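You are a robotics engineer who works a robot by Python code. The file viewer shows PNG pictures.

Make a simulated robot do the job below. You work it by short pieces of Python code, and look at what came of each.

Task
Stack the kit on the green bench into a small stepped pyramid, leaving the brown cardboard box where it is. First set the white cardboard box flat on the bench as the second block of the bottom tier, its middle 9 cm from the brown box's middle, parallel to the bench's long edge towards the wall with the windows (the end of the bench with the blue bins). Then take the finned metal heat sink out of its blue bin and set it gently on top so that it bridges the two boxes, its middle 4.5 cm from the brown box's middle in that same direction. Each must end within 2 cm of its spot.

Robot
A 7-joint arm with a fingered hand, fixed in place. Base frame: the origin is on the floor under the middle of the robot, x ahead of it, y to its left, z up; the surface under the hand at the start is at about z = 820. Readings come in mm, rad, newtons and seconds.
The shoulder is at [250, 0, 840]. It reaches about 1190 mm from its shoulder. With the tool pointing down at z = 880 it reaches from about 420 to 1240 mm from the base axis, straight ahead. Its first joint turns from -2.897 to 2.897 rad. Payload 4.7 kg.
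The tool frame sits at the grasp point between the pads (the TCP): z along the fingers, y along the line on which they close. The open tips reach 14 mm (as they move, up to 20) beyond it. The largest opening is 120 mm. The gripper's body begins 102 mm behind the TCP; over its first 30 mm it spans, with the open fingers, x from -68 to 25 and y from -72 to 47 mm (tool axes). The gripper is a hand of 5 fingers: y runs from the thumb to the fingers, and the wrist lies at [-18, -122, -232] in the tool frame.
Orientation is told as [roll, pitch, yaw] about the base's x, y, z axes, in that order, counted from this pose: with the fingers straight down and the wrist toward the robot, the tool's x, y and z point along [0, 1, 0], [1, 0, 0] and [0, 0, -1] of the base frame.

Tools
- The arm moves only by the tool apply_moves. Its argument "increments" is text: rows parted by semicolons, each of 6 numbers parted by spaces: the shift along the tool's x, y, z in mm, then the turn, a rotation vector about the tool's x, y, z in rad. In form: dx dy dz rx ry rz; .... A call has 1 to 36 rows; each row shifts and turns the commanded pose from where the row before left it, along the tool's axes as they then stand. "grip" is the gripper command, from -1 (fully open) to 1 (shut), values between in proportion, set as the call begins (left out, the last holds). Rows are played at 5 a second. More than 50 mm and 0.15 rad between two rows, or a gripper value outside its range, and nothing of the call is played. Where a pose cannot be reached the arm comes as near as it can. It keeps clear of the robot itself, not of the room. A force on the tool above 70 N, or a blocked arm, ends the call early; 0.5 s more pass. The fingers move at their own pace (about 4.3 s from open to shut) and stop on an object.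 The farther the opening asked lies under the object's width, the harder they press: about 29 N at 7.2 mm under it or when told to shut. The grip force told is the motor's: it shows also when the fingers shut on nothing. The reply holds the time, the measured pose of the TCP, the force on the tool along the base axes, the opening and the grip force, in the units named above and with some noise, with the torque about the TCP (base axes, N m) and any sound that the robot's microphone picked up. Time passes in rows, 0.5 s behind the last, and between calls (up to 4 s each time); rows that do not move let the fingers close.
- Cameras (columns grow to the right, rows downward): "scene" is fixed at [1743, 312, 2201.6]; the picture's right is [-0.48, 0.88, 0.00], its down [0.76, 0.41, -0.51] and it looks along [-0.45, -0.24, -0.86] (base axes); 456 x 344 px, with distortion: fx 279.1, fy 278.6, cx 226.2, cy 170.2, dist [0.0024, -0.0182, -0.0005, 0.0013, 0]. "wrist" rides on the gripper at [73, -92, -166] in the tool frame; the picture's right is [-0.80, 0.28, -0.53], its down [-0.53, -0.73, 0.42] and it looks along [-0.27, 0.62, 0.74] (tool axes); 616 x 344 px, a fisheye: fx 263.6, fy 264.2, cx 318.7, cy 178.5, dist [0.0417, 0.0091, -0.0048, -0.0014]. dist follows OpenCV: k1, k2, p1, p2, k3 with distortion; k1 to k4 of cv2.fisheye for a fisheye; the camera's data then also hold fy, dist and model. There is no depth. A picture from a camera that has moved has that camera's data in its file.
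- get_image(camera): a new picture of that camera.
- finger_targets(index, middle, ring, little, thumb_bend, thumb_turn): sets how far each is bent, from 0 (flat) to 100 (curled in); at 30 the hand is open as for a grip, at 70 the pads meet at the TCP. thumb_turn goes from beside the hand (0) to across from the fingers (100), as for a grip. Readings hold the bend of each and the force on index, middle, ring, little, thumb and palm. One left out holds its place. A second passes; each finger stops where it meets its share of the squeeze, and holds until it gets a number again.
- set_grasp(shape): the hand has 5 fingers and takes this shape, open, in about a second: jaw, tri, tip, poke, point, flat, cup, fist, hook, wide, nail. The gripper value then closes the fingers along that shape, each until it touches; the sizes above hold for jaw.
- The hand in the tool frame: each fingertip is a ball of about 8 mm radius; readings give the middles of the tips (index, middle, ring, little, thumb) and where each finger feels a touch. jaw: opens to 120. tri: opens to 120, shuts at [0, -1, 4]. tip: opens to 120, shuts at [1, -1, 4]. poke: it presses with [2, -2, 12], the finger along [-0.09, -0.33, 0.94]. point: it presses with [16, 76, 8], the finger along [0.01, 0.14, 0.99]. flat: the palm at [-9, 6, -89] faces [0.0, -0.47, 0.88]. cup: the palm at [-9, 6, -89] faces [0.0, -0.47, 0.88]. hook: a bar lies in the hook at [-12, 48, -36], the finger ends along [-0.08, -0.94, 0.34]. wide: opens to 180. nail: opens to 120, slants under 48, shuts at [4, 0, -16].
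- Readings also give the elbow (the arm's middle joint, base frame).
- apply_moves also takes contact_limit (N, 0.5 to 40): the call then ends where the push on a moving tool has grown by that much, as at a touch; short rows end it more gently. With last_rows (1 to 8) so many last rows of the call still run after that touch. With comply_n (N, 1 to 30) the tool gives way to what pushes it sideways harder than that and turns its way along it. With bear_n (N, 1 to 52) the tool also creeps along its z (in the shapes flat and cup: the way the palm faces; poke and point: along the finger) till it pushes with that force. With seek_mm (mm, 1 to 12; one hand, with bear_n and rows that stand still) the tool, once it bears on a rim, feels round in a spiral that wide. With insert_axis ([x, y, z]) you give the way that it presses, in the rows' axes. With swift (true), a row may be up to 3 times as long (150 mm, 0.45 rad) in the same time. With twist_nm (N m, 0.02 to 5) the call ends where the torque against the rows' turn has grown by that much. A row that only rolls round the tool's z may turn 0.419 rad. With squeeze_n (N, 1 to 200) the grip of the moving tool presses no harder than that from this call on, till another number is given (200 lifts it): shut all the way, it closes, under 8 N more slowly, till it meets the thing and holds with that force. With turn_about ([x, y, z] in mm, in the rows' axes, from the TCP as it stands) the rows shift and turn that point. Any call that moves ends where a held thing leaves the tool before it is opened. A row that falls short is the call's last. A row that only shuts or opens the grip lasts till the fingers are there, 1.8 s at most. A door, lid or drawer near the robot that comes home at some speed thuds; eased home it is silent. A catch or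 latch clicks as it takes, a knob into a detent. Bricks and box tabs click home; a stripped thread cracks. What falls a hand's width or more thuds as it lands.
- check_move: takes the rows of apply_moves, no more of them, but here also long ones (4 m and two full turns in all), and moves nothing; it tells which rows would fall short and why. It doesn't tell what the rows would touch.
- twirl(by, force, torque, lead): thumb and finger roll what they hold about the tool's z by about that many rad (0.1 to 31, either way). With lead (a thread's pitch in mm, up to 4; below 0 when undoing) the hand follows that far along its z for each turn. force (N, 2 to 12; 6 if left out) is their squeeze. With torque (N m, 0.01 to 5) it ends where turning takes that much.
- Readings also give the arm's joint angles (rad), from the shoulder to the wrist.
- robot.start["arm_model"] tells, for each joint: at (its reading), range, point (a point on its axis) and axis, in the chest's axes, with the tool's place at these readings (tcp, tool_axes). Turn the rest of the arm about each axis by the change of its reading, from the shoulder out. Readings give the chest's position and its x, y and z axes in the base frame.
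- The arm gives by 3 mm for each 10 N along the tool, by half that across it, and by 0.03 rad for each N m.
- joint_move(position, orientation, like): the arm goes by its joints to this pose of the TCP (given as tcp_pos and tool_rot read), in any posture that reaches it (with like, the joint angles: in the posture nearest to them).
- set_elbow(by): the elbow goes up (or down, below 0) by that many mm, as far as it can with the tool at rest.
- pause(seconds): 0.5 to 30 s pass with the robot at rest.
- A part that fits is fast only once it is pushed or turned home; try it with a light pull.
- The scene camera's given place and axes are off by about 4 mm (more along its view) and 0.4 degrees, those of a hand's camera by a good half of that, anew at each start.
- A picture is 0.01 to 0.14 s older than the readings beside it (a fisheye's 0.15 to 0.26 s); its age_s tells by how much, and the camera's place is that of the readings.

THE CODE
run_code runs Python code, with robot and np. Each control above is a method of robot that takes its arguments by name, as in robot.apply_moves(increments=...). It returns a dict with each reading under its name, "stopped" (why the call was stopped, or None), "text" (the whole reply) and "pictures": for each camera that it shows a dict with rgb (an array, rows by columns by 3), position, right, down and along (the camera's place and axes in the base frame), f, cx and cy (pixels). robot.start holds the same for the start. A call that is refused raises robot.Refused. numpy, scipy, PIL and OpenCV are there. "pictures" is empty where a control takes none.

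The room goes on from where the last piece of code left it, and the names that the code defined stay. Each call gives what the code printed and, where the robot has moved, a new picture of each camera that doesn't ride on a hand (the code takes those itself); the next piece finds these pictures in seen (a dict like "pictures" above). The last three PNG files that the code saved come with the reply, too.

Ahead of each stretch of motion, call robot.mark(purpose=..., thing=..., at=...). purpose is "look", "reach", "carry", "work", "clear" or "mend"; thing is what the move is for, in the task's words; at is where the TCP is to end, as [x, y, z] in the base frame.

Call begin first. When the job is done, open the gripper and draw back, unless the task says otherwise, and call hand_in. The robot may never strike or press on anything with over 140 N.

Request:
begin()

```text
The code runs in /workdir/runs/start0.
time_s: 0.0
tcp_pos: [525.7, 214.6, 1043.4]
tool_rot: [-0.001, 0.0, -0.002]
ft_force: [0.8, -0.6, 0.0]
moment: [0.02, -0.01, 0.01]
gripper_width: 119.6
gripper_force: 0.1
shape: jaw
bend: [30.0, 30.0, 30.0, 30.0, 30.0, 97.0]
finger forces: [0.1, 0.0, 0.0, 0.0, 0.0, 0.0]
fingertips: [[7.3, 67.6, 4.1], [-13.1, 68.3, 5.0], [-32.8, 68.9, -0.7], [-51.1, 66.2, -22.6], [1.3, -69.0, 2.9]]
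joint angles: [-0.904, -0.574, 0.183, 2.084, -0.564, 1.086, 1.08]
elbow: [134.3, -147.2, 1286.2]
chest position: [250.4, 0.1, 839.4]
chest axes: [[1.0, 0.0, -0.0001], [0.0, 1.0, 0.0], [0.0001, 0.0, 1.0]]
at 0 s; pictures: scene
```

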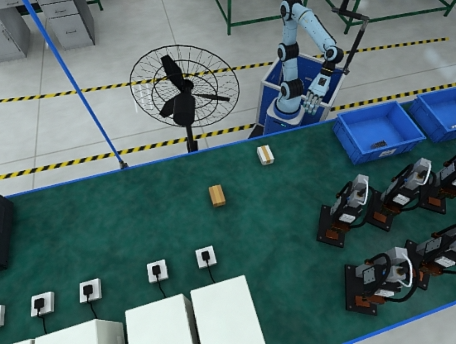

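```python
from PIL import Image
import cv2, json
print({k:v for k,v in robot.start.items() if k not in('pictures',)})
s=robot.get_image(camera='scene'); w=robot.get_image(camera='wrist')
for r in (s,w):
    for n,p in r['pictures'].items():
        print(n,{k:v for k,v in p.items() if k!='rgb'})
S=s['pictures']['scene']; W=w['pictures']['wrist']
Image.fromarray(S['rgb']).resize((456*3,344*3),Image.LANCZOS).save('scene.png')
Image.fromarray(W['rgb']).resize((616*2,344*2),Image.LANCZOS).save('wrist.png')
```

```text
{'stopped': None, 'text': 'time_s: 0.0\ntcp_pos: [525.7, 214.6, 1043.4]\ntool_rot: [-0.001, 0.0, -0.002]\nft_force: [0.8, -0.6, 0.0]\nmoment: [0.02, -0.01, 0.01]\ngripper_width: 119.6\ngripper_force: 0.1\nshape: jaw\nbend: [30.0, 30.0, 30.0, 30.0, 30.0, 97.0]\nfinger forces: [0.1, 0.0, 0.0, 0.0, 0.0, 0.0]\nfingertips: [[7.3, 67.6, 4.1], [-13.1, 68.3, 5.0], [-32.8, 68.9, -0.7], [-51.1, 66.2, -22.6], [1.3, -69.0, 2.9]]\njoint angles: [-0.904, -0.574, 0.183, 2.084, -0.564, 1.086, 1.08]\nelbow: [134.3, -147.2, 1286.2]\nchest position: [250.4, 0.1, 839.4]\nchest axes: [[1.0, 0.0, -0.0001], [0.0, 1.0, 0.0], [0.0001, 0.0, 1.0]]', 'time_s': 0.0, 'tcp_pos': [525.7, 214.6, 1043.4], 'tool_rot': [-0.001, 0.0, -0.002], 'ft_force': [0.8, -0.6, 0.0], 'moment': [0.02, -0.01, 0.01], 'gripper_width': 119.6, 'gripper_force': 0.1, 'shape': 'jaw', 'bend': [30.0, 30.0, 30.0, 30.0, 30.0, 97.0], 'finger forces': [0.1, 0.0, 0.0, 0.0, 0.0, 0.0], 'fingertips': [[7.3, 67.6, 4.1], [-13.1, 68.3, 5.0], [-32.8, 68.9, -0.7], [-51.1, 66.2, -22.6], [1.3, -69.0, 2.9]], 'joint angles': [-0.904, -0.574, 0.183, 2.084, -0.564, 1.086, 1.08], 'elbow': [134.3, -147.2, 1286.2], 'chest position': [250.4, 0.1, 839.4], 'chest axes': [[1.0, 0.0, -0.0001], [0.0, 1.0, 0.0], [0.0001, 0.0, 1.0]], 'arm_model': {'at':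 [-0.90478, -0.57386, 0.18378, 2.08322, -0.56444, 1.08542, 1.08071], 'range': [[-2.86234, 2.86234], [-1.46608, 2.05949], [-0.45379, 1.65806], [0.03491, 2.56563], [-2.86234, 2.86234], [-2.00713, 2.00713], [-3.00197, 3.00197]], 'point': [[-0.1, 0.0, -159.9], [-0.1, 0.0, 0.1], [-81.9, -104.1, 204.8], [-114.9, -146.1, 446.5], [-26.8, -34.0, 471.8], [153.5, 195.5, 435.9], [195.7, 195.5, 380.0]], 'axis': [[0.0001, 0.0, -1.0], [-0.7863, 0.6179, 0.0], [-0.7863, 0.6179, 0.0], [-0.7863, 0.6179, 0.0], [0.6133, 0.7804, -0.122], [-0.7046, 0.4707, -0.5311], [0.6019, 0.0, -0.7986]], 'slides': [False, False, False, False, False, False, False], 'tcp': [276.0, 213.3, 203.6], 'tool_axes': [[0.0, 1.0, 0.0], [1.0, 0.0, 0.0001], [0.0001, 0.0, -1.0]]}}
scene {'position': array([1743. ,  312. , 2201.6]), 'right': array([-0.4788,  0.8779,  0.    ]), 'down': array([ 0.7557,  0.4121, -0.5091]), 'along': array([-0.4469, -0.2437, -0.8607]), 'f': 279.1, 'cx': 226.2, 'cy': 170.2, 'fy': 278.6, 'dist': array([ 0.0024, -0.0182, -0.0005,  0.0013,  0.    ]), 'model': 'radial', 'age_s': 0.042}
wrist {'position': array([ 433.8,  285.7, 1210.5]), 'right': array([ 0.2796, -0.8035,  0.5256]), 'down': array([-0.7326, -0.5324, -0.4242]), 'along': array([ 0.6206, -0.2665, -0.7375]), 'f': 263.6, 'cx': 318.7, 'cy': 178.5, 'fy': 264.2, 'dist': array([ 0.0417,  0.0091, -0.0048, -0.0014]), 'model': 'fisheye', 'age_s': 0.25}
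at 0 s; pictures: scene.png, wrist.png
```

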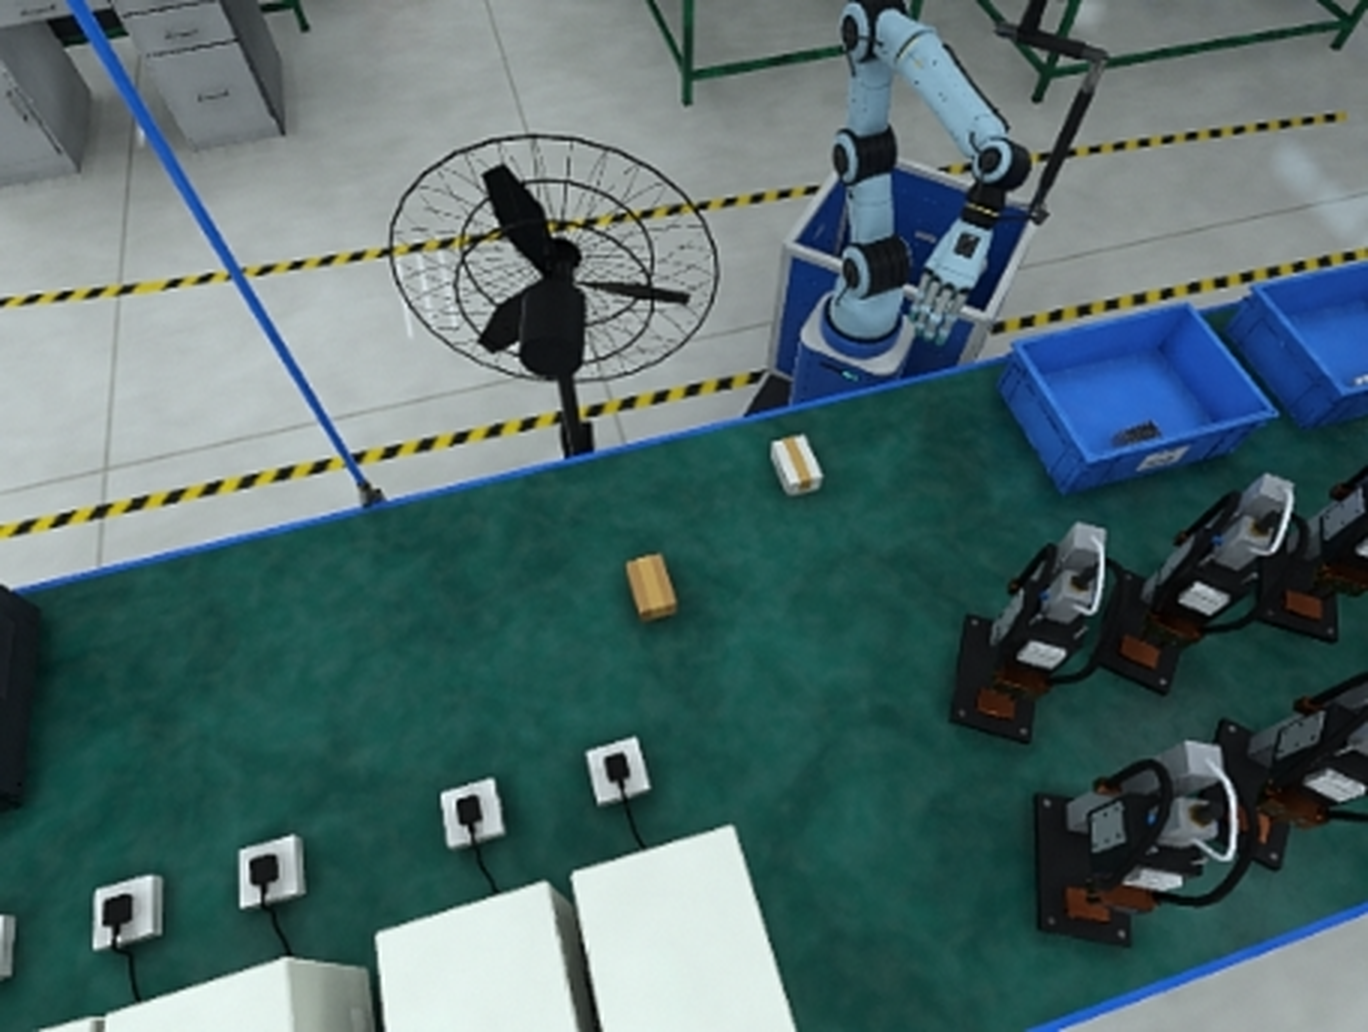

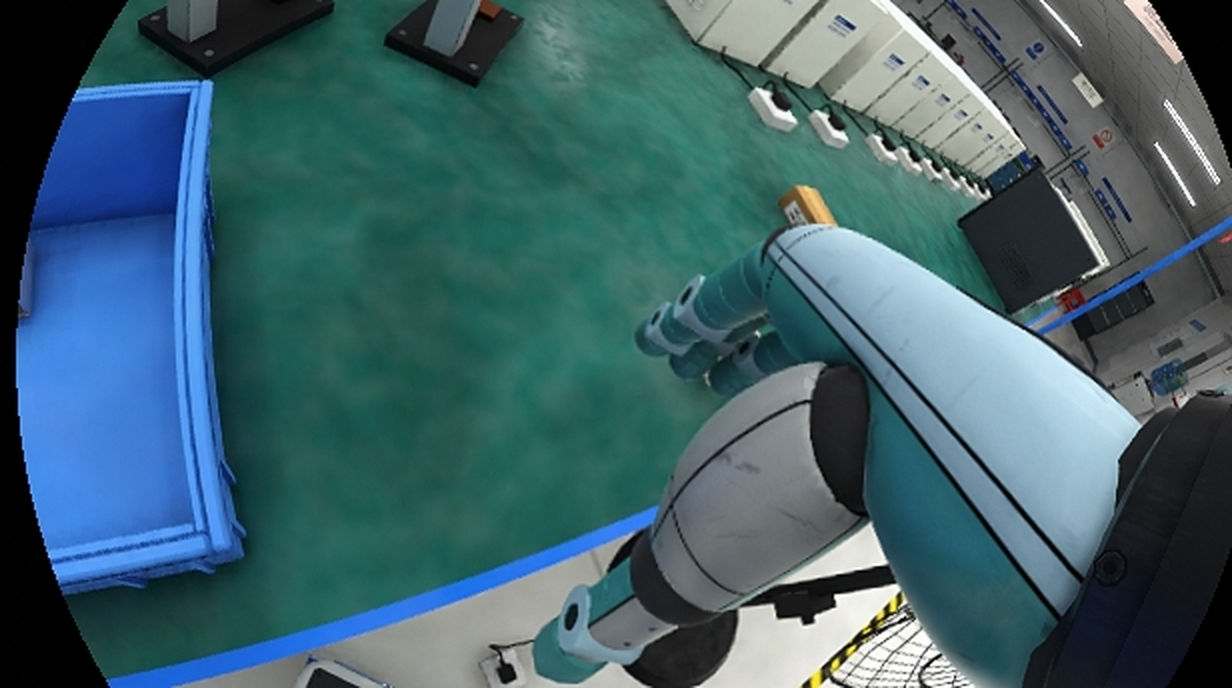

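```python
from scipy.spatial.transform import Rotation as Rot
def Kof(c): return np.array([[c['f'],0,c['cx']],[0,c['fy'],c['cy']],[0,0,1.]])
def Rof(c): return np.array([c['right'],c['down'],c['along']],float)
def ray(c,uv):
    uv=np.array(uv,float).reshape(-1,1,2)
    if c['model']=='fisheye': n=cv2.fisheye.undistortPoints(uv,Kof(c),np.array(c['dist'],float))
    else: n=cv2.undistortPoints(uv,Kof(c),np.array(c['dist'],float))
    n=n.reshape(-1,2); d=np.c_[n,np.ones(len(n))]@Rof(c)
    return d/np.linalg.norm(d,axis=1)[:,None]
def onz(c,uv,z):
    d=ray(c,uv); p=np.array(c['position'],float)
    return p+d*((z-p[2])/d[:,2])[:,None]
def proj(c,P):
    P=np.array(P,float).reshape(-1,3); q=(P-np.array(c['position']))@Rof(c).T
    if c['model']=='fisheye':
        r=np.hypot(q[:,0],q[:,1]); th=np.arctan2(r,q[:,2]); k=c['dist']
        td=th*(1+k[0]*th**2+k[1]*th**4+k[2]*th**6+k[3]*th**8)
        s=td/np.maximum(r,1e-9)
        return np.c_[c['f']*q[:,0]*s+c['cx'],c['fy']*q[:,1]*s+c['cy']]
    return cv2.projectPoints(q,np.zeros(3),np.zeros(3),Kof(c),np.array(c['dist'],float))[0].reshape(-1,2)
def grab(cam,n=8):
    ps=[robot.get_image(camera=cam)['pictures'][cam] for i in range(n)]
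    c=dict(ps[-1]); c['rgb']=np.mean([p['rgb'].astype(float) for p in ps],0).round().astype(np.uint8)
    for k in ('position','right','down','along'): c[k]=np.mean([p[k] for p in ps],0)
    return c
from PIL import ImageDraw
def crop(c,x0,y0,x1,y1,k,gam=1,grid=10):
    im=(255*(c['rgb'][y0:y1,x0:x1]/255.)**gam).astype(np.uint8)
    im=Image.fromarray(im).resize(((x1-x0)*k,(y1-y0)*k),Image.BICUBIC)
    d=ImageDraw.Draw(im)
    for x in range(x0,x1):
        if x%grid==0: d.line([((x-x0+.5)*k,0),((x-x0+.5)*k,8)],fill='yellow'); d.text(((x-x0+.5)*k+2,8),str(x),fill='yellow')
    for y in range(y0,y1):
        if y%grid==0: d.line([(0,(y-y0+.5)*k),(8,(y-y0+.5)*k)],fill='yellow'); d.text((10,(y-y0+.5)*k-4),str(y),fill='yellow')
    return im
S0=grab('scene',12); W0=grab('wrist',6)
crop(S0,245,135,285,175,20,grid=5).save('a.png')
crop(S0,197,175,237,215,20,grid=5).save('b.png')
crop(S0,325,90,435,175,10).save('c.png')
print(robot.get_image(camera='scene')['text'])
```

```text
taken
at 0 s; pictures: a.png, b.png, c.png
```

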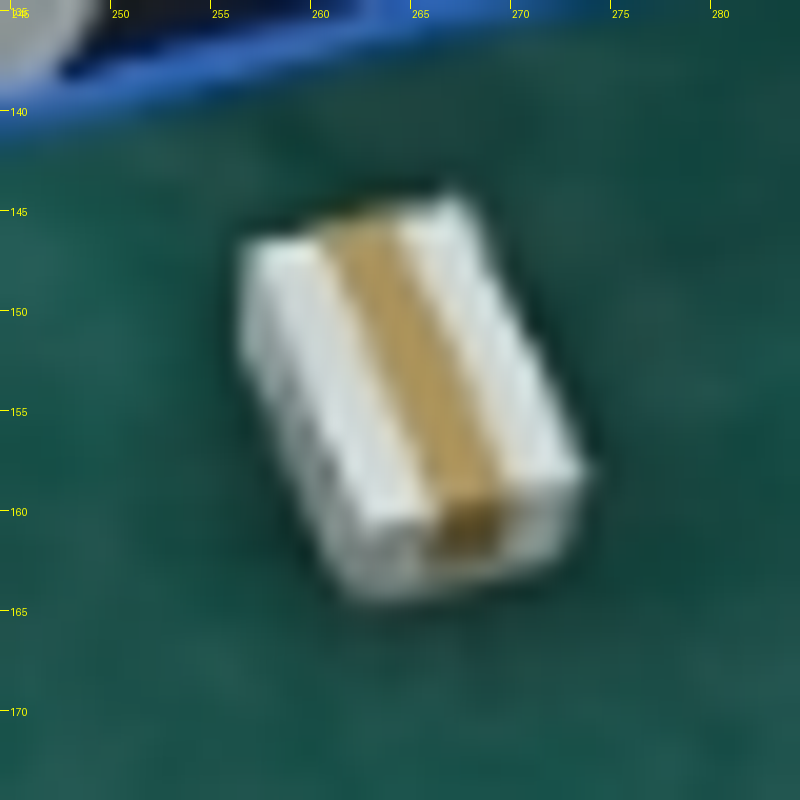

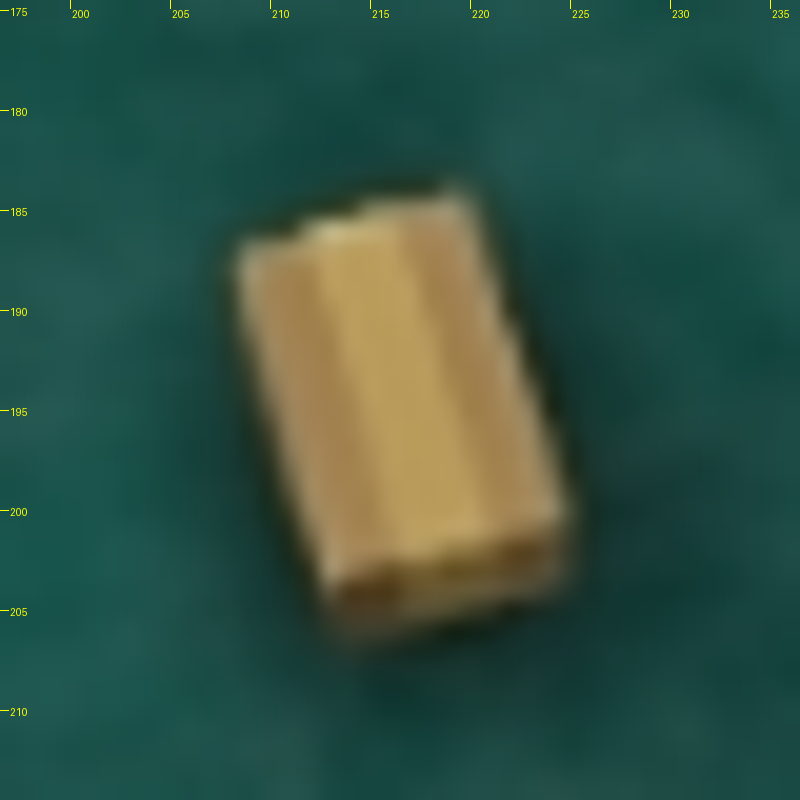

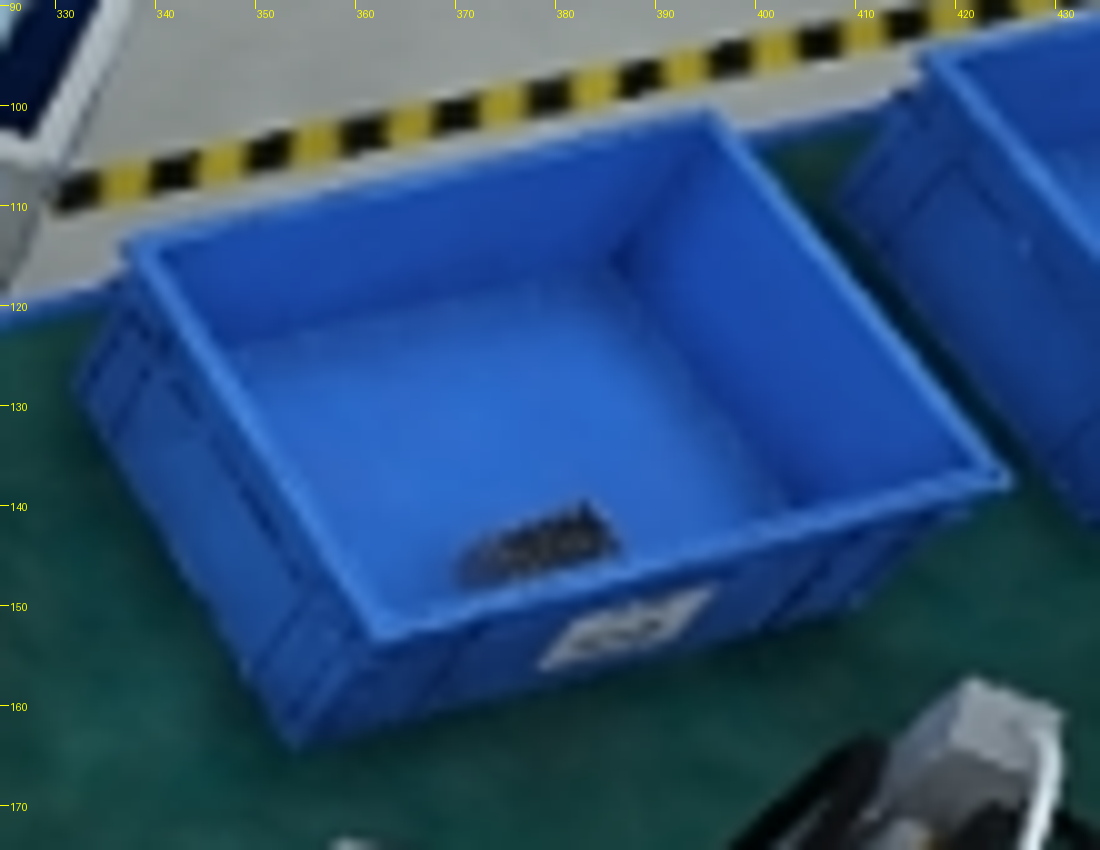

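```python
from scipy.optimize import least_squares
np.set_printoptions(precision=3,suppress=True,linewidth=150)
def boxpts(cx,cy,yaw,L,Wd,H,z0,idx):
    a=np.array([np.cos(yaw),np.sin(yaw),0]); b=np.array([-np.sin(yaw),np.cos(yaw),0])
    return np.array([np.array([cx,cy,z0])+a*i*L/2+b*j*Wd/2+np.array([0,0,H*k]) for i,j,k in idx])
def fitbox(obs,p0,z0=820):
    def f(p): return np.concatenate([(proj(c,boxpts(*p,z0,idx))-np.array(uv)).ravel() for c,idx,uv in obs])
    r=least_squares(f,p0); return r.x,r.fun
def px(x0,y0,k,pts): return [(x0+u/k-.5,y0+v/k-.5) for u,v in pts]
wi=[(-1,-1,1),(-1,1,1),(1,1,1),(1,-1,1),(1,-1,0),(1,1,0),(-1,-1,0)]
wu=px(245,135,20,[(245,240),(462,190),(590,475),(370,530),(345,607),(558,562),(238,355)])
print(fitbox([(S0,wi,wu)],[600,0,0.3,90,60,45]))
bi=[(-1,-1,1),(-1,1,1),(1,1,1),(1,-1,1),(1,-1,0),(1,1,0)]
bu=px(197,175,20,[(232,248),(466,185),(570,522),(326,590),(338,648),(568,585)])
print(fitbox([(S0,bi,bu)],[900,-200,0.3,90,60,45]))
ni=[(-1,-1,1),(-1,1,1),(1,1,1),(1,-1,1),(1,-1,0),(-1,-1,0),(1,1,0)]
nu=px(325,90,10,[(122,243),(712,106),(1015,482),(376,645),(295,752),(72,390),(860,605)])
print(fitbox([(S0,ni,nu)],[500,600,0.3,300,400,150]))
# bench edge
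im=S0['rgb'].astype(float)
pts=[]
for u in range(10,330,6):
    v0=int(197-(u-5)*(197-119)/(335-5))
    col=im[v0-6:v0+7,u]; b=np.clip(col[:,2]-col[:,1]-25,0,None)
    if b.sum()>0 and not(250<u<330): pts.append((u,(b*np.arange(v0-6,v0+7)).sum()/b.sum()))
P=onz(S0,pts,820); print(P[::4]); c=np.polyfit(P[:,1],P[:,0],1); print(c,np.arctan(-c[0]))
pts=[]
for u in range(360,455,6):
    v0=int(343-(u-345)*(343-304)/(455-345))
    col=im[v0-6:v0+7,u]; b=np.clip(col[:,2]-col[:,1]-25,0,None)
    if b.sum()>0: pts.append((u,(b*np.arange(v0-6,v0+7)[:len(b)]).sum()/b.sum()))
P=onz(S0,pts,820); print(P[::4]); c=np.polyfit(P[:,1],P[:,0],1); print(c,np.arctan(-c[0]))
print(onz(W0,px(0,0,2,[(110,680),(400,600),(655,507)]),820))
crop(W0,0,20,150,320,4).save('a.png')
crop(W0,370,80,440,130,14).save('b.png')
crop(S0,400,75,456,150,12).save('c.png')
```

```text
(array([838.931,  75.2  ,   0.783, 100.164,  66.081,  50.492]), array([ 0.214,  0.309,  0.019,  0.227, -0.172, -0.292, -0.122, -0.299,  0.144,  0.523,  0.157,  0.078, -0.238, -0.543]))
(array([1198.872,  -44.152,    0.78 ,  103.915,   65.388,   39.984]), array([-0.053, -0.071, -0.072,  0.11 , -0.001,  0.086,  0.143, -0.136, -0.15 , -0.007,  0.128,  0.02 ]))
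(array([403.769, 591.595,   0.777, 290.443, 392.364, 128.453]), array([ 0.837,  0.234, -0.178,  0.658, -1.11 , -0.452,  0.657, -0.87 , -0.554,  0.846, -1.149, -0.599,  1.445,  0.261]))
[[ 1738.18  -1045.44    820.   ]
 [ 1648.238  -955.11    820.   ]
 [ 1557.034  -863.805   820.   ]
 [ 1464.495  -770.816   820.   ]
 [ 1371.133  -675.175   820.   ]
 [ 1274.335  -578.752   820.   ]
 [ 1176.059  -479.505   820.   ]
 [ 1075.379  -377.952   820.   ]
 [  971.762  -274.221   820.   ]
 [  866.373  -167.444   820.   ]
 [  757.058   -58.68    820.   ]]
[ -0.993 699.712] 0.7818090506775863
[[1484.478  817.961  820.   ]
 [1402.202  900.614  820.   ]
 [1317.607  986.18   820.   ]
 [1229.359 1074.854  820.   ]]
[  -0.993 2296.355] 0.7816375175697262
[[314.912 391.208 820.   ]
 [463.874 244.264 820.   ]
 [627.447  79.044 820.   ]]
at 0 s; pictures: a.png, b.png, c.png
```

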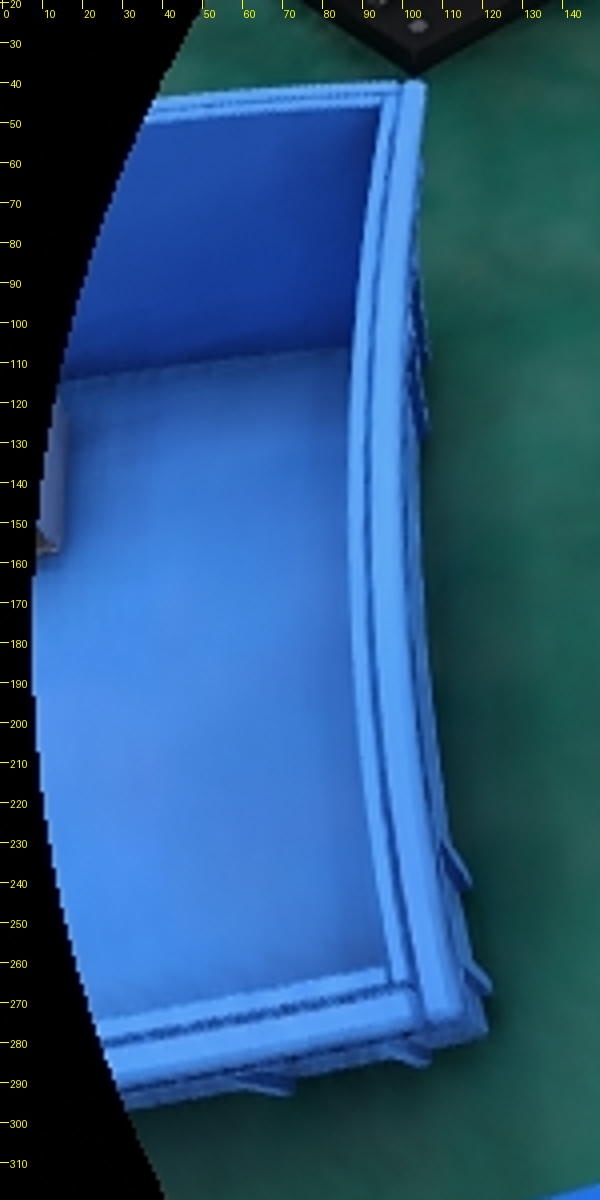

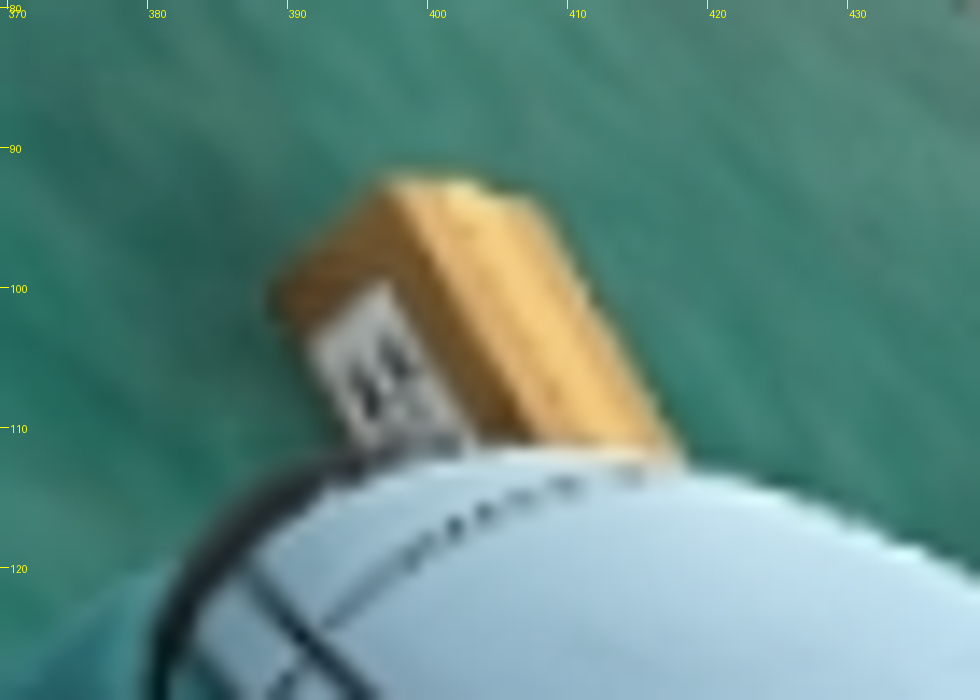

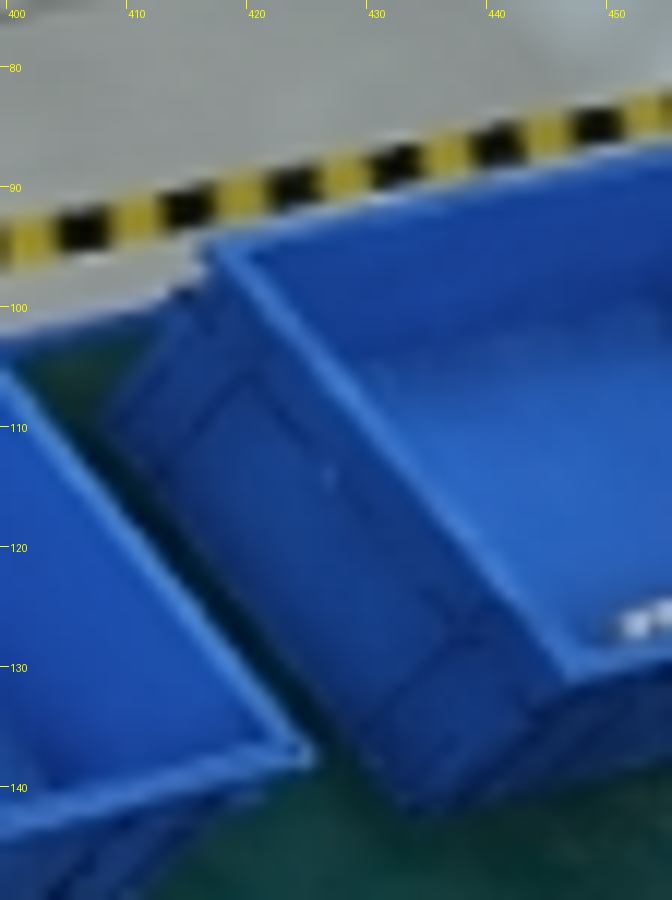

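```python
YAW=0.783
A=np.array([np.cos(YAW),np.sin(YAW),0]); U=np.array([-np.sin(YAW),np.cos(YAW),0]); Z=np.array([0,0,1.])
def au(P): P=np.array(P).reshape(-1,3); return np.c_[P@A,P@U,P[:,2]]
print('sink wrist',au(onz(W0,[(14.5,158),(17,120)],825)))
print('sink scene',au(onz(S0,[(371.5,143),(383,139)],855)))
print('bin',au(boxpts(403.769,591.595,0.777,290.443,392.364,128.453,820,ni[:4])))
print('bin wrist',au(onz(W0,[(106,39),(115,276)],950)),au(onz(W0,[(87,106),(15,114)],825)))
print('other',au(onz(S0,[(452,126)],850)))
R0=np.array([[0,1,0],[1,0,0],[0,0,-1.]]).T
def Rt(rpy): return Rot.from_euler('xyz',rpy).as_matrix()@R0
from scipy.spatial.transform import Slerp
from scipy.interpolate import PchipInterpolator
cmd={'p':np.array([526.2,213.8,1043.3]),'R':Rt([0,0,0])}
def rows_from(poses,p=None,R=None):
    p=cmd['p'] if p is None else p; R=cmd['R'] if R is None else R
    out=[]
    for q,Q in poses:
        out.append(np.r_[R.T@(q-p),Rot.from_matrix(R.T@Q).as_rotvec()]); p,R=q,Q
    return out
def txt(rows): return '; '.join(' '.join(f'{v:.3f}' if i<3 else f'{v:.5f}' for i,v in enumerate(r)) for r in rows)
def bez(ctrl,t):
    c=[np.array(x,float) for x in ctrl]
    while len(c)>1: c=[a*(1-t)+b*t for a,b in zip(c[:-1],c[1:])]
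    return c[0]
def path(ctrl,rpy,n,rot_span=(0,1),p=None,R=None):
    p=cmd['p'] if p is None else p; R=cmd['R'] if R is None else R
    ts=np.linspace(0,1,400); pts=np.array([bez([p]+list(ctrl),t) for t in ts])
    s=np.r_[0,np.cumsum(np.linalg.norm(np.diff(pts,axis=0),axis=1))]; s=s/max(s[-1],1e-9)
    sl=Slerp([0,1],Rot.from_matrix([R,Rt(rpy)]))
    v=np.array([min(1,(i+.7)/3,(n-i-.3)/3) for i in range(n)]); e=np.cumsum(v)/v.sum()
    return [(np.array([np.interp(x,s,pts[:,k]) for k in range(3)]),sl(np.clip((x-rot_span[0])/(rot_span[1]-rot_span[0]),0,1)).as_matrix()) for x in e]
def play(poses,**kw):
    r=robot.apply_moves(increments=txt(rows_from(poses)),**kw)
    if r['stopped']: cmd['p']=np.array(r['tcp_pos']); cmd['R']=Rt(r['tool_rot'])
    else: cmd['p'],cmd['R']=poses[-1]
    print(r['text']); return r
wb=np.array([839,75,820.])
pre=wb+U*10+Z*115
ps=path([pre+Z*90-np.array([40,-18,0]),pre],[0,0,YAW],13)
print(np.array(rows_from(ps)))
print(robot.check_move(increments=txt(rows_from(ps+[(wb+U*10+Z*25,Rt([0,0,YAW])),(np.array([1128,27,845.]),Rt([0,0,YAW])),(np.array([1128,27,1050.]),Rt([0,0,YAW])),(np.array([450,630,1050.]),Rt([0,0,YAW])),(np.array([450,630,845.]),Rt([0,0,YAW]))])))['text'])
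```

```text
sink wrist [[754.919  89.285 825.   ]
 [824.368  94.549 825.   ]]
sink scene [[752.162  95.781 855.   ]
 [745.248 178.001 855.   ]]
bin [[557.112 -60.807 948.453]
 [559.466 331.55  948.453]
 [849.904 329.808 948.453]
 [847.55  -62.549 948.453]]
bin wrist [[847.5   -70.513 950.   ]
 [543.69  -68.393 950.   ]] [[834.792 -31.535 825.   ]
 [837.322 100.843 825.   ]]
other [[774.566 656.136 850.   ]]
[[ -3.188   7.45    0.531   0.      0.     -0.018]
 [ -8.056  17.944   1.438   0.      0.     -0.043]
 [-13.986  27.891   2.761   0.      0.     -0.068]
 [-17.568  29.795   3.859   0.      0.     -0.075]
 [-19.695  28.28    4.856   0.      0.     -0.075]
 [-21.651  26.559   6.084   0.      0.     -0.075]
 [-23.382  24.617   7.64    0.      0.     -0.075]
 [-24.789  22.418   9.683   0.      0.     -0.075]
 [-25.673  19.886  12.481   0.      0.     -0.075]
 [-25.561  16.832  16.497   0.      0.     -0.075]
 [-21.163  11.683  19.811   0.      0.     -0.068]
 [-10.965   5.059  15.549   0.      0.     -0.043]
 [ -3.63    1.47    7.11    0.      0.     -0.018]]
every row is in reach
fingertips at the last pose, as now bent (base frame): [[494.0, 682.0, 841.0], [508.0, 668.0, 840.0], [523.0, 655.0, 845.0], [534.0, 641.0, 867.0], [401.0, 581.0, 842.0]]
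at 0 s; pictures: scene
```

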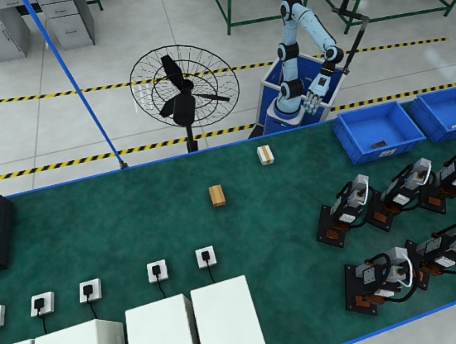

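```python
print('fan base',onz(W0,[(337,315)],30))
for z in (600,800,1000,1100,1200,1300): print(z,onz(S0,[(186,86),(240,90),(193,148)],z))
print(proj(W0,onz(S0,[(186,86),(240,90)],1000)))
# other post by the robot
for z in (800,1000,1200,1400): print(z,onz(S0,[(346,71),(367,20)],z))
```

```text
fan base [[ 724.49 -503.78   30.  ]]
600 [[ 369.428 -809.132  600.   ]
 [ 200.435 -403.244  600.   ]
 [ 863.935 -432.064  600.   ]]
800 [[ 540.953 -669.131  800.   ]
 [ 393.063 -313.928  800.   ]
 [ 973.708 -339.149  800.   ]]
1000 [[ 712.478 -529.129 1000.   ]
 [ 585.691 -224.612 1000.   ]
 [1083.482 -246.234 1000.   ]]
1100 [[ 798.241 -459.128 1100.   ]
 [ 682.005 -179.954 1100.   ]
 [1138.368 -199.776 1100.   ]]
1200 [[ 884.003 -389.128 1200.   ]
 [ 778.319 -135.296 1200.   ]
 [1193.255 -153.319 1200.   ]]
1300 [[ 969.766 -319.127 1300.   ]
 [ 874.633  -90.637 1300.   ]
 [1248.142 -106.861 1300.   ]]
[[539.677 292.072]
 [501.383 312.241]]
800 [[-156.424  283.117  800.   ]
 [-881.453  256.963  800.   ]]
1000 [[ 114.612  287.239 1000.   ]
 [-506.959  264.816 1000.   ]]
1200 [[ 385.649  291.36  1200.   ]
 [-132.465  272.67  1200.   ]]
1400 [[ 656.686  295.481 1400.   ]
 [ 242.029  280.523 1400.   ]]
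at 0 s; pictures: none, as the robot has not moved
```

```python
robot.mark(purpose='reach',thing='white cardboard box',at=[832,82,843])
r=play(ps)
W1=grab('wrist',6); S1=grab('scene',6)
Image.fromarray(W1['rgb']).resize((616*2,344*2),Image.LANCZOS).save('a.png')
crop(S1,190,60,330,220,6).save('b.png')
print({k:v for k,v in W1.items() if k!='rgb'})
```

```text
time_s: 3.1
tcp_pos: [830.9, 81.4, 934.9]
tool_rot: [0.004, 0.001, 0.779]
ft_force: [0.1, 0.5, -0.2]
moment: [-0.02, 0.0, 0.0]
gripper_width: 119.7
gripper_force: 0.0
shape: jaw
bend: [30.0, 30.0, 30.0, 30.0, 30.0, 97.0]
finger forces: [0.0, 0.1, 0.1, 0.1, 0.0, 0.1]
fingertips: [[7.3, 67.6, 4.1], [-13.1, 68.3, 5.0], [-32.8, 68.9, -0.7], [-51.1, 66.2, -22.6], [1.3, -69.0, 2.9]]
joint angles: [0.035, -0.052, 0.333, 1.714, 0.665, 0.792, -1.204]
elbow: [346.3, -2.8, 1307.1]
joints allow a turn about the tool's z of: [0.524, -2.269]
chest position: [250.4, 0.1, 839.4]
chest axes: [[1.0, 0.0, -0.0001], [0.0, 1.0, 0.0], [0.0001, 0.0, 1.0]]
{'position': array([ 715. ,   67.9, 1101.5]), 'right': array([ 0.767, -0.375,  0.521]), 'down': array([-0.148, -0.893, -0.426]), 'along': array([ 0.625,  0.25 , -0.74 ]), 'f': 263.6, 'cx': 318.7, 'cy': 178.5, 'fy': 264.2, 'dist': array([ 0.042,  0.009, -0.005, -0.001]), 'model': 'fisheye', 'age_s': 0.235}
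at 3 s; pictures: scene, a.png, b.png
```

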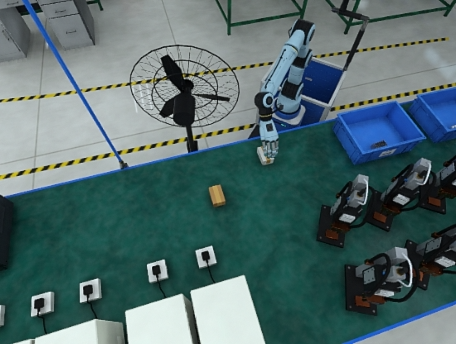

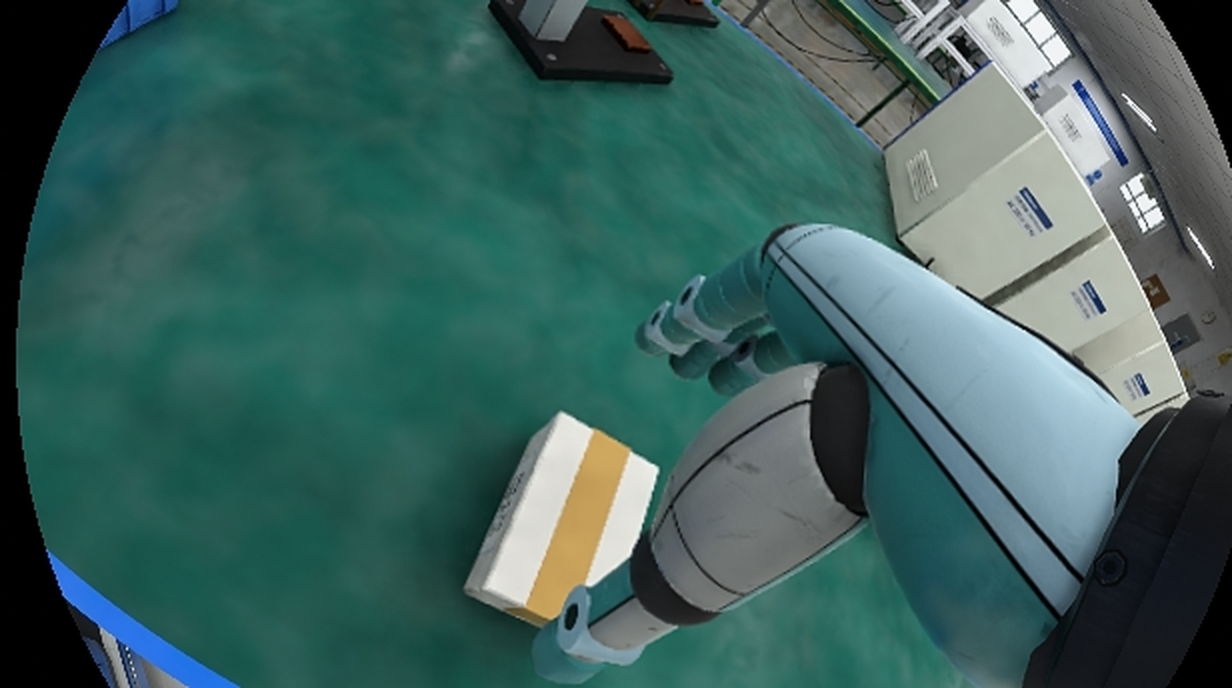

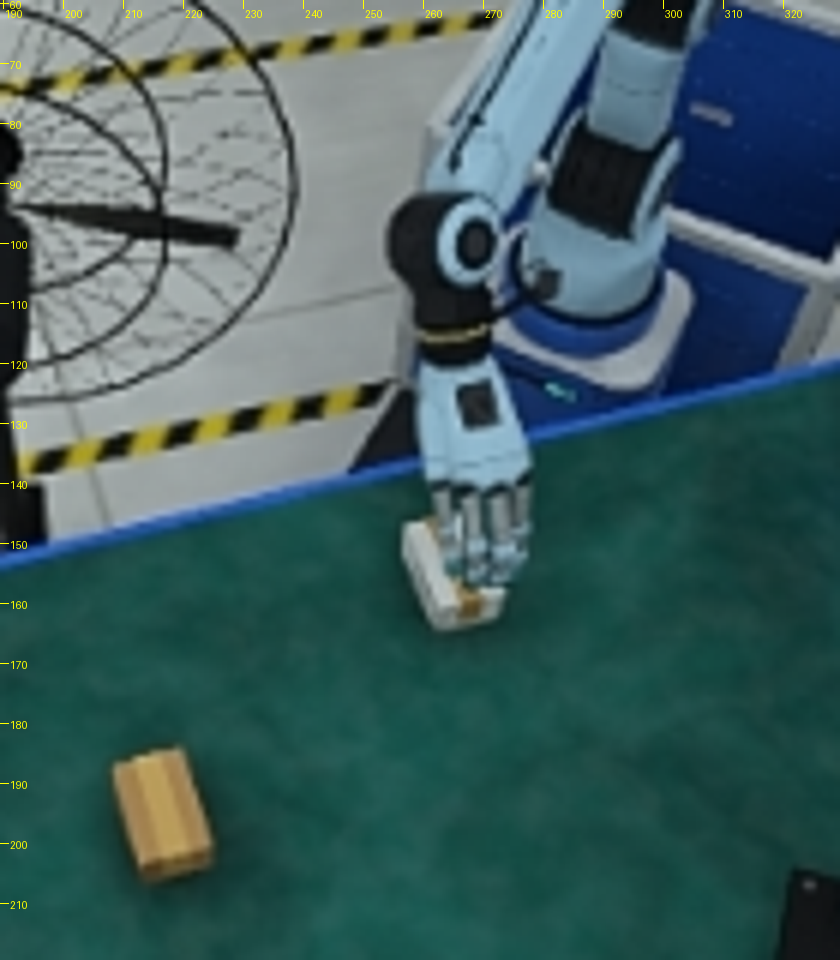

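```python
crop(W1,222,195,342,325,8).save('a.png')
print(proj(W1,boxpts(838.931,75.2,0.783,100.164,66.081,50.492,820,[(1,1,1),(1,-1,1),(-1,1,1),(-1,1,0),(1,1,0)])))
```

```text
[[279.615 197.082]
 [330.044 227.408]
 [239.223 286.308]
 [226.593 289.748]
 [262.714 212.682]]
at 3 s; pictures: a.png
```

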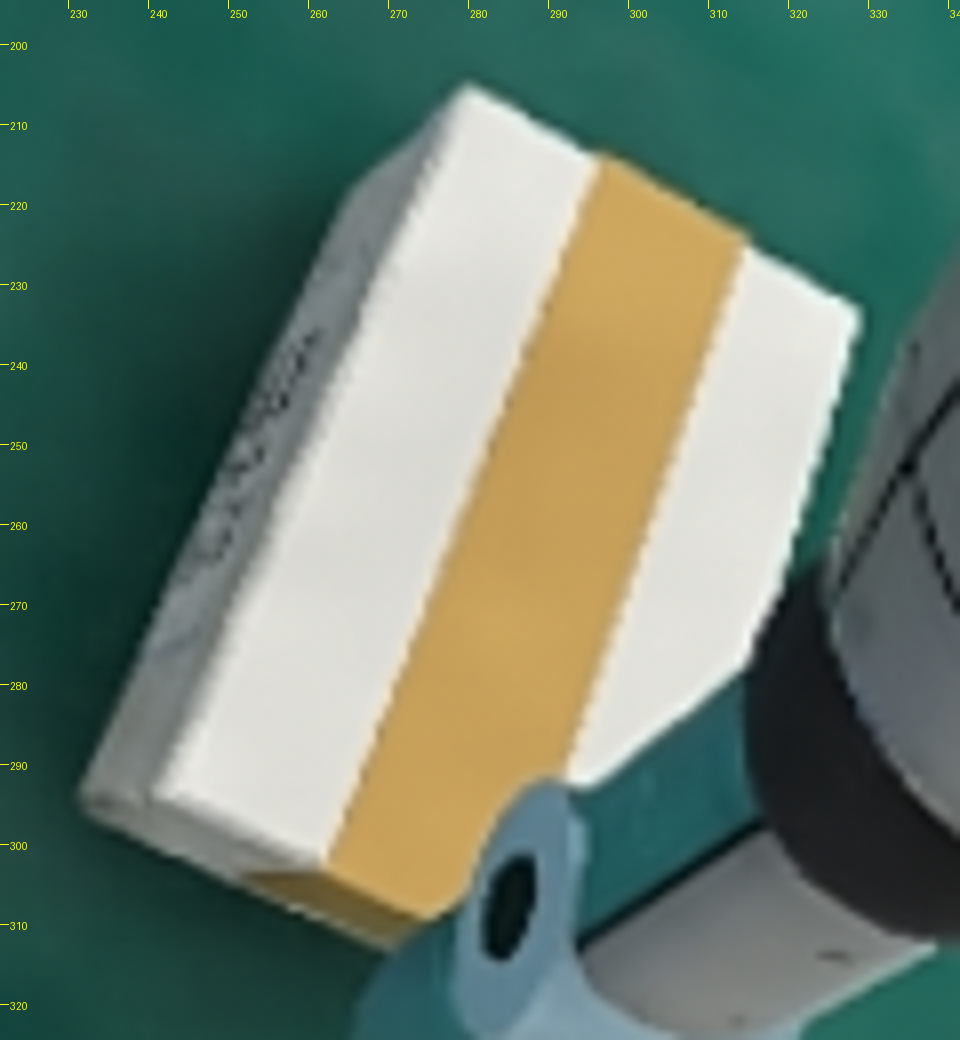

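```python
wi1=[(1,1,1),(1,-1,1),(-1,1,1),(-1,1,0),(1,1,0)]
wu1=px(222,195,8,[(468,80),(866,314),(150,798),(74,806),(348,198)])
for z0 in (815,820,825):
    print(z0,fitbox([(W1,wi1,wu1)],[839,75,.78,100,65,45],z0))
    print('   scene',fitbox([(S0,wi,wu)],[839,75,.78,100,65,45],z0)[0])
tips=np.array(r['fingertips']); Rm=Rt(r['tool_rot']); T=np.array(r['tcp_pos'])+tips@Rm.T
print(proj(W1,T),proj(S1,T))
def overlay(c,P,box,k,rad=0):
    im=crop(c,*box,k); d=ImageDraw.Draw(im)
    for p,(u,v) in zip(P,proj(c,P)):
        x,y=(u-box[0]+.5)*k,(v-box[1]+.5)*k
        rr=max(2,rad*c['f']/np.linalg.norm(p-c['position'])*k)
        d.ellipse([x-rr,y-rr,x+rr,y+rr],outline='red')
    return im
overlay(W1,T,(250,120,400,344),5,8).save('a.png')
overlay(S1,T,(245,125,290,170),20,8).save('b.png')
```

```text
815 (array([841.569,  68.47 ,   0.786, 101.431,  66.576,  45.879]), array([ 0.076,  0.596, -0.193,  0.338,  1.057, -0.426, -1.04 ,  0.57 , -0.114, -1.11 ]))
   scene [835.659  74.343   0.783 100.526  66.32   50.675]
820 (array([839.36 ,  68.46 ,   0.786,  99.661,  65.414,  45.079]), array([ 0.076,  0.596, -0.193,  0.338,  1.057, -0.426, -1.04 ,  0.57 , -0.114, -1.11 ]))
   scene [838.931  75.2     0.783 100.164  66.081  50.492]
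825 (array([837.151,  68.45 ,   0.786,  97.891,  64.252,  44.278]), array([ 0.076,  0.596, -0.193,  0.338,  1.057, -0.426, -1.04 ,  0.57 , -0.114, -1.11 ]))
   scene [842.202  76.057   0.783  99.801  65.842  50.309]
[[327.454 167.759]
 [344.257 179.448]
 [363.809 187.443]
 [393.178 190.44 ]
 [280.841 319.749]] [[273.797 155.005]
 [270.309 156.067]
 [267.074 156.422]
 [264.182 154.568]
 [264.222 135.951]]
at 3 s; pictures: a.png, b.png
```

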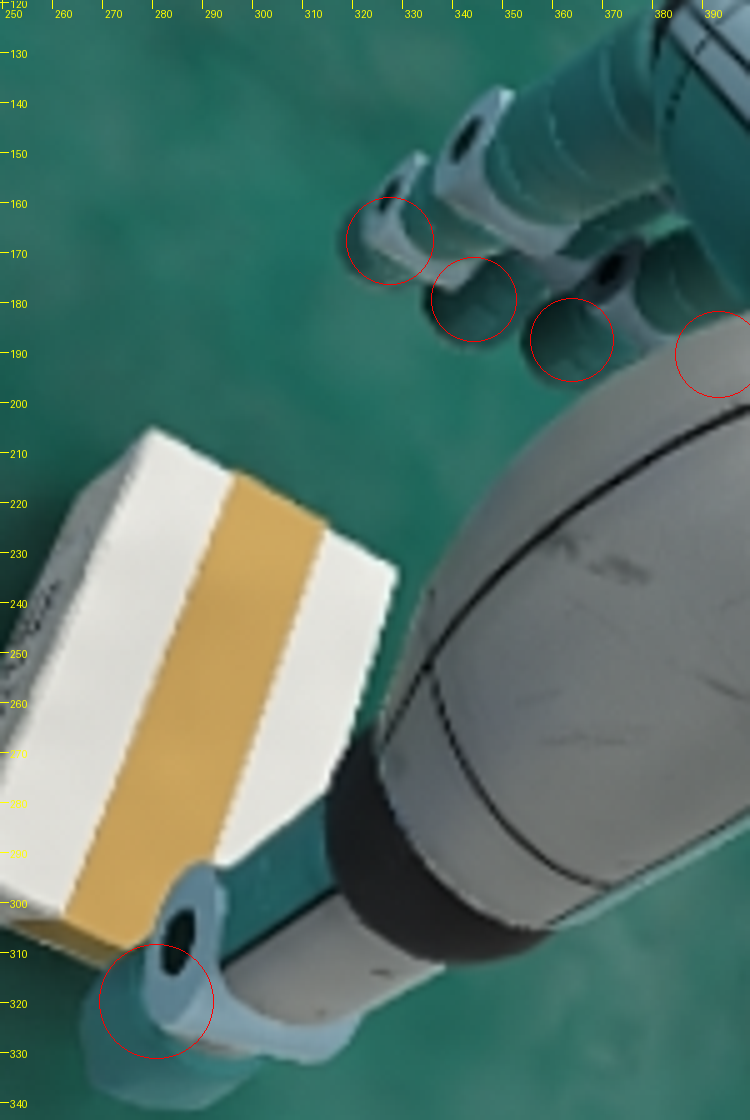

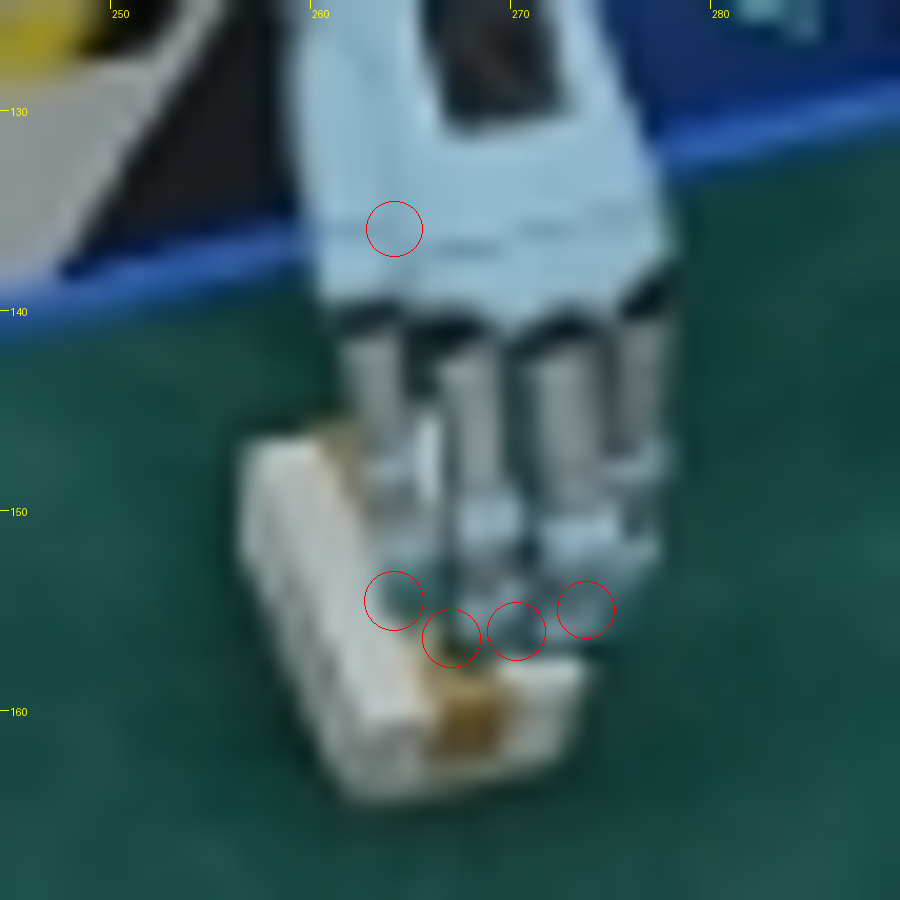

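```python
YAW=0.785
A=np.array([np.cos(YAW),np.sin(YAW),0]); U=np.array([-np.sin(YAW),np.cos(YAW),0])
wb=np.array([840.3,69.3,820.])
g=wb+U*10+Z*26
robot.mark(purpose='reach',thing='white cardboard box',at=g.round().tolist())
r=play(path([g+Z*55,g+Z*30,g],[0,0,YAW],7))
def hold(n): return [(cmd['p'],cmd['R'])]*n
if not r['stopped'] and max(r['finger forces'])<1.5:
    r=play(hold(6),grip=-0.45,squeeze_n=15)
W2=grab('wrist',4)
Image.fromarray(W2['rgb']).resize((616*2,344*2),Image.LANCZOS).save('a.png')
```

```text
time_s: 5.0
tcp_pos: [832.7, 75.5, 847.6]
tool_rot: [0.006, 0.0, 0.777]
ft_force: [0.0, 0.1, 1.3]
moment: [0.02, -0.01, -0.01]
gripper_width: 119.8
gripper_force: 0.2
shape: jaw
bend: [30.0, 30.0, 30.0, 30.0, 30.0, 97.0]
finger forces: [1.1, 0.0, 0.1, 0.0, 0.0, 0.1]
fingertips: [[7.7, 70.0, 4.1], [-13.1, 68.3, 5.0], [-32.8, 68.9, -0.7], [-51.1, 66.2, -22.6], [1.3, -69.0, 2.9]]
touch: [[7.5, 52.1, -17.7], -, -, -, -]
joint angles: [0.047, -0.031, 0.445, 1.759, 0.803, 0.667, -1.396]
elbow: [379.9, -6.9, 1288.9]
joints allow a turn about the tool's z of: [0.524, -2.269]
chest position: [250.4, 0.1, 839.4]
chest axes: [[1.0, 0.0, -0.0001], [0.0, 1.0, 0.0], [0.0001, 0.0, 1.0]]
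time_s: 7.0
tcp_pos: [832.7, 75.5, 847.2]
tool_rot: [0.005, 0.003, 0.781]
ft_force: [0.1, -0.3, 1.2]
mean force: [-0.2, 0.17, 1.12]
moment: [-0.03, 0.06, 0.0]
gripper_width: 104.5
gripper_force: 15.1
shape: jaw
bend: [34.0, 37.0, 38.0, 41.0, 36.0, 98.0]
finger forces: [8.4, 2.7, 1.9, 0.0, 13.1, 0.0]
fingertips: [[6.5, 61.9, 5.0], [-12.7, 58.1, 5.1], [-33.4, 57.5, 0.5], [-49.9, 54.4, -16.3], [0.0, -55.5, 5.2]]
touch: [[8.8, 50.5, -18.0], [-12.8, 50.9, 4.5], [-33.0, 51.0, 0.1], -, [0.1, -49.0, 3.4]]
joint angles: [0.045, -0.03, 0.443, 1.758, 0.799, 0.667, -1.393]
elbow: [378.7, -4.9, 1290.8]
joints allow a turn about the tool's z of: [0.524, -2.269]
chest position: [250.4, 0.1, 839.4]
chest axes: [[1.0, 0.0, -0.0001], [0.0, 1.0, 0.0], [0.0001, 0.0, 1.0]]
at 7 s; pictures: scene, a.png
```

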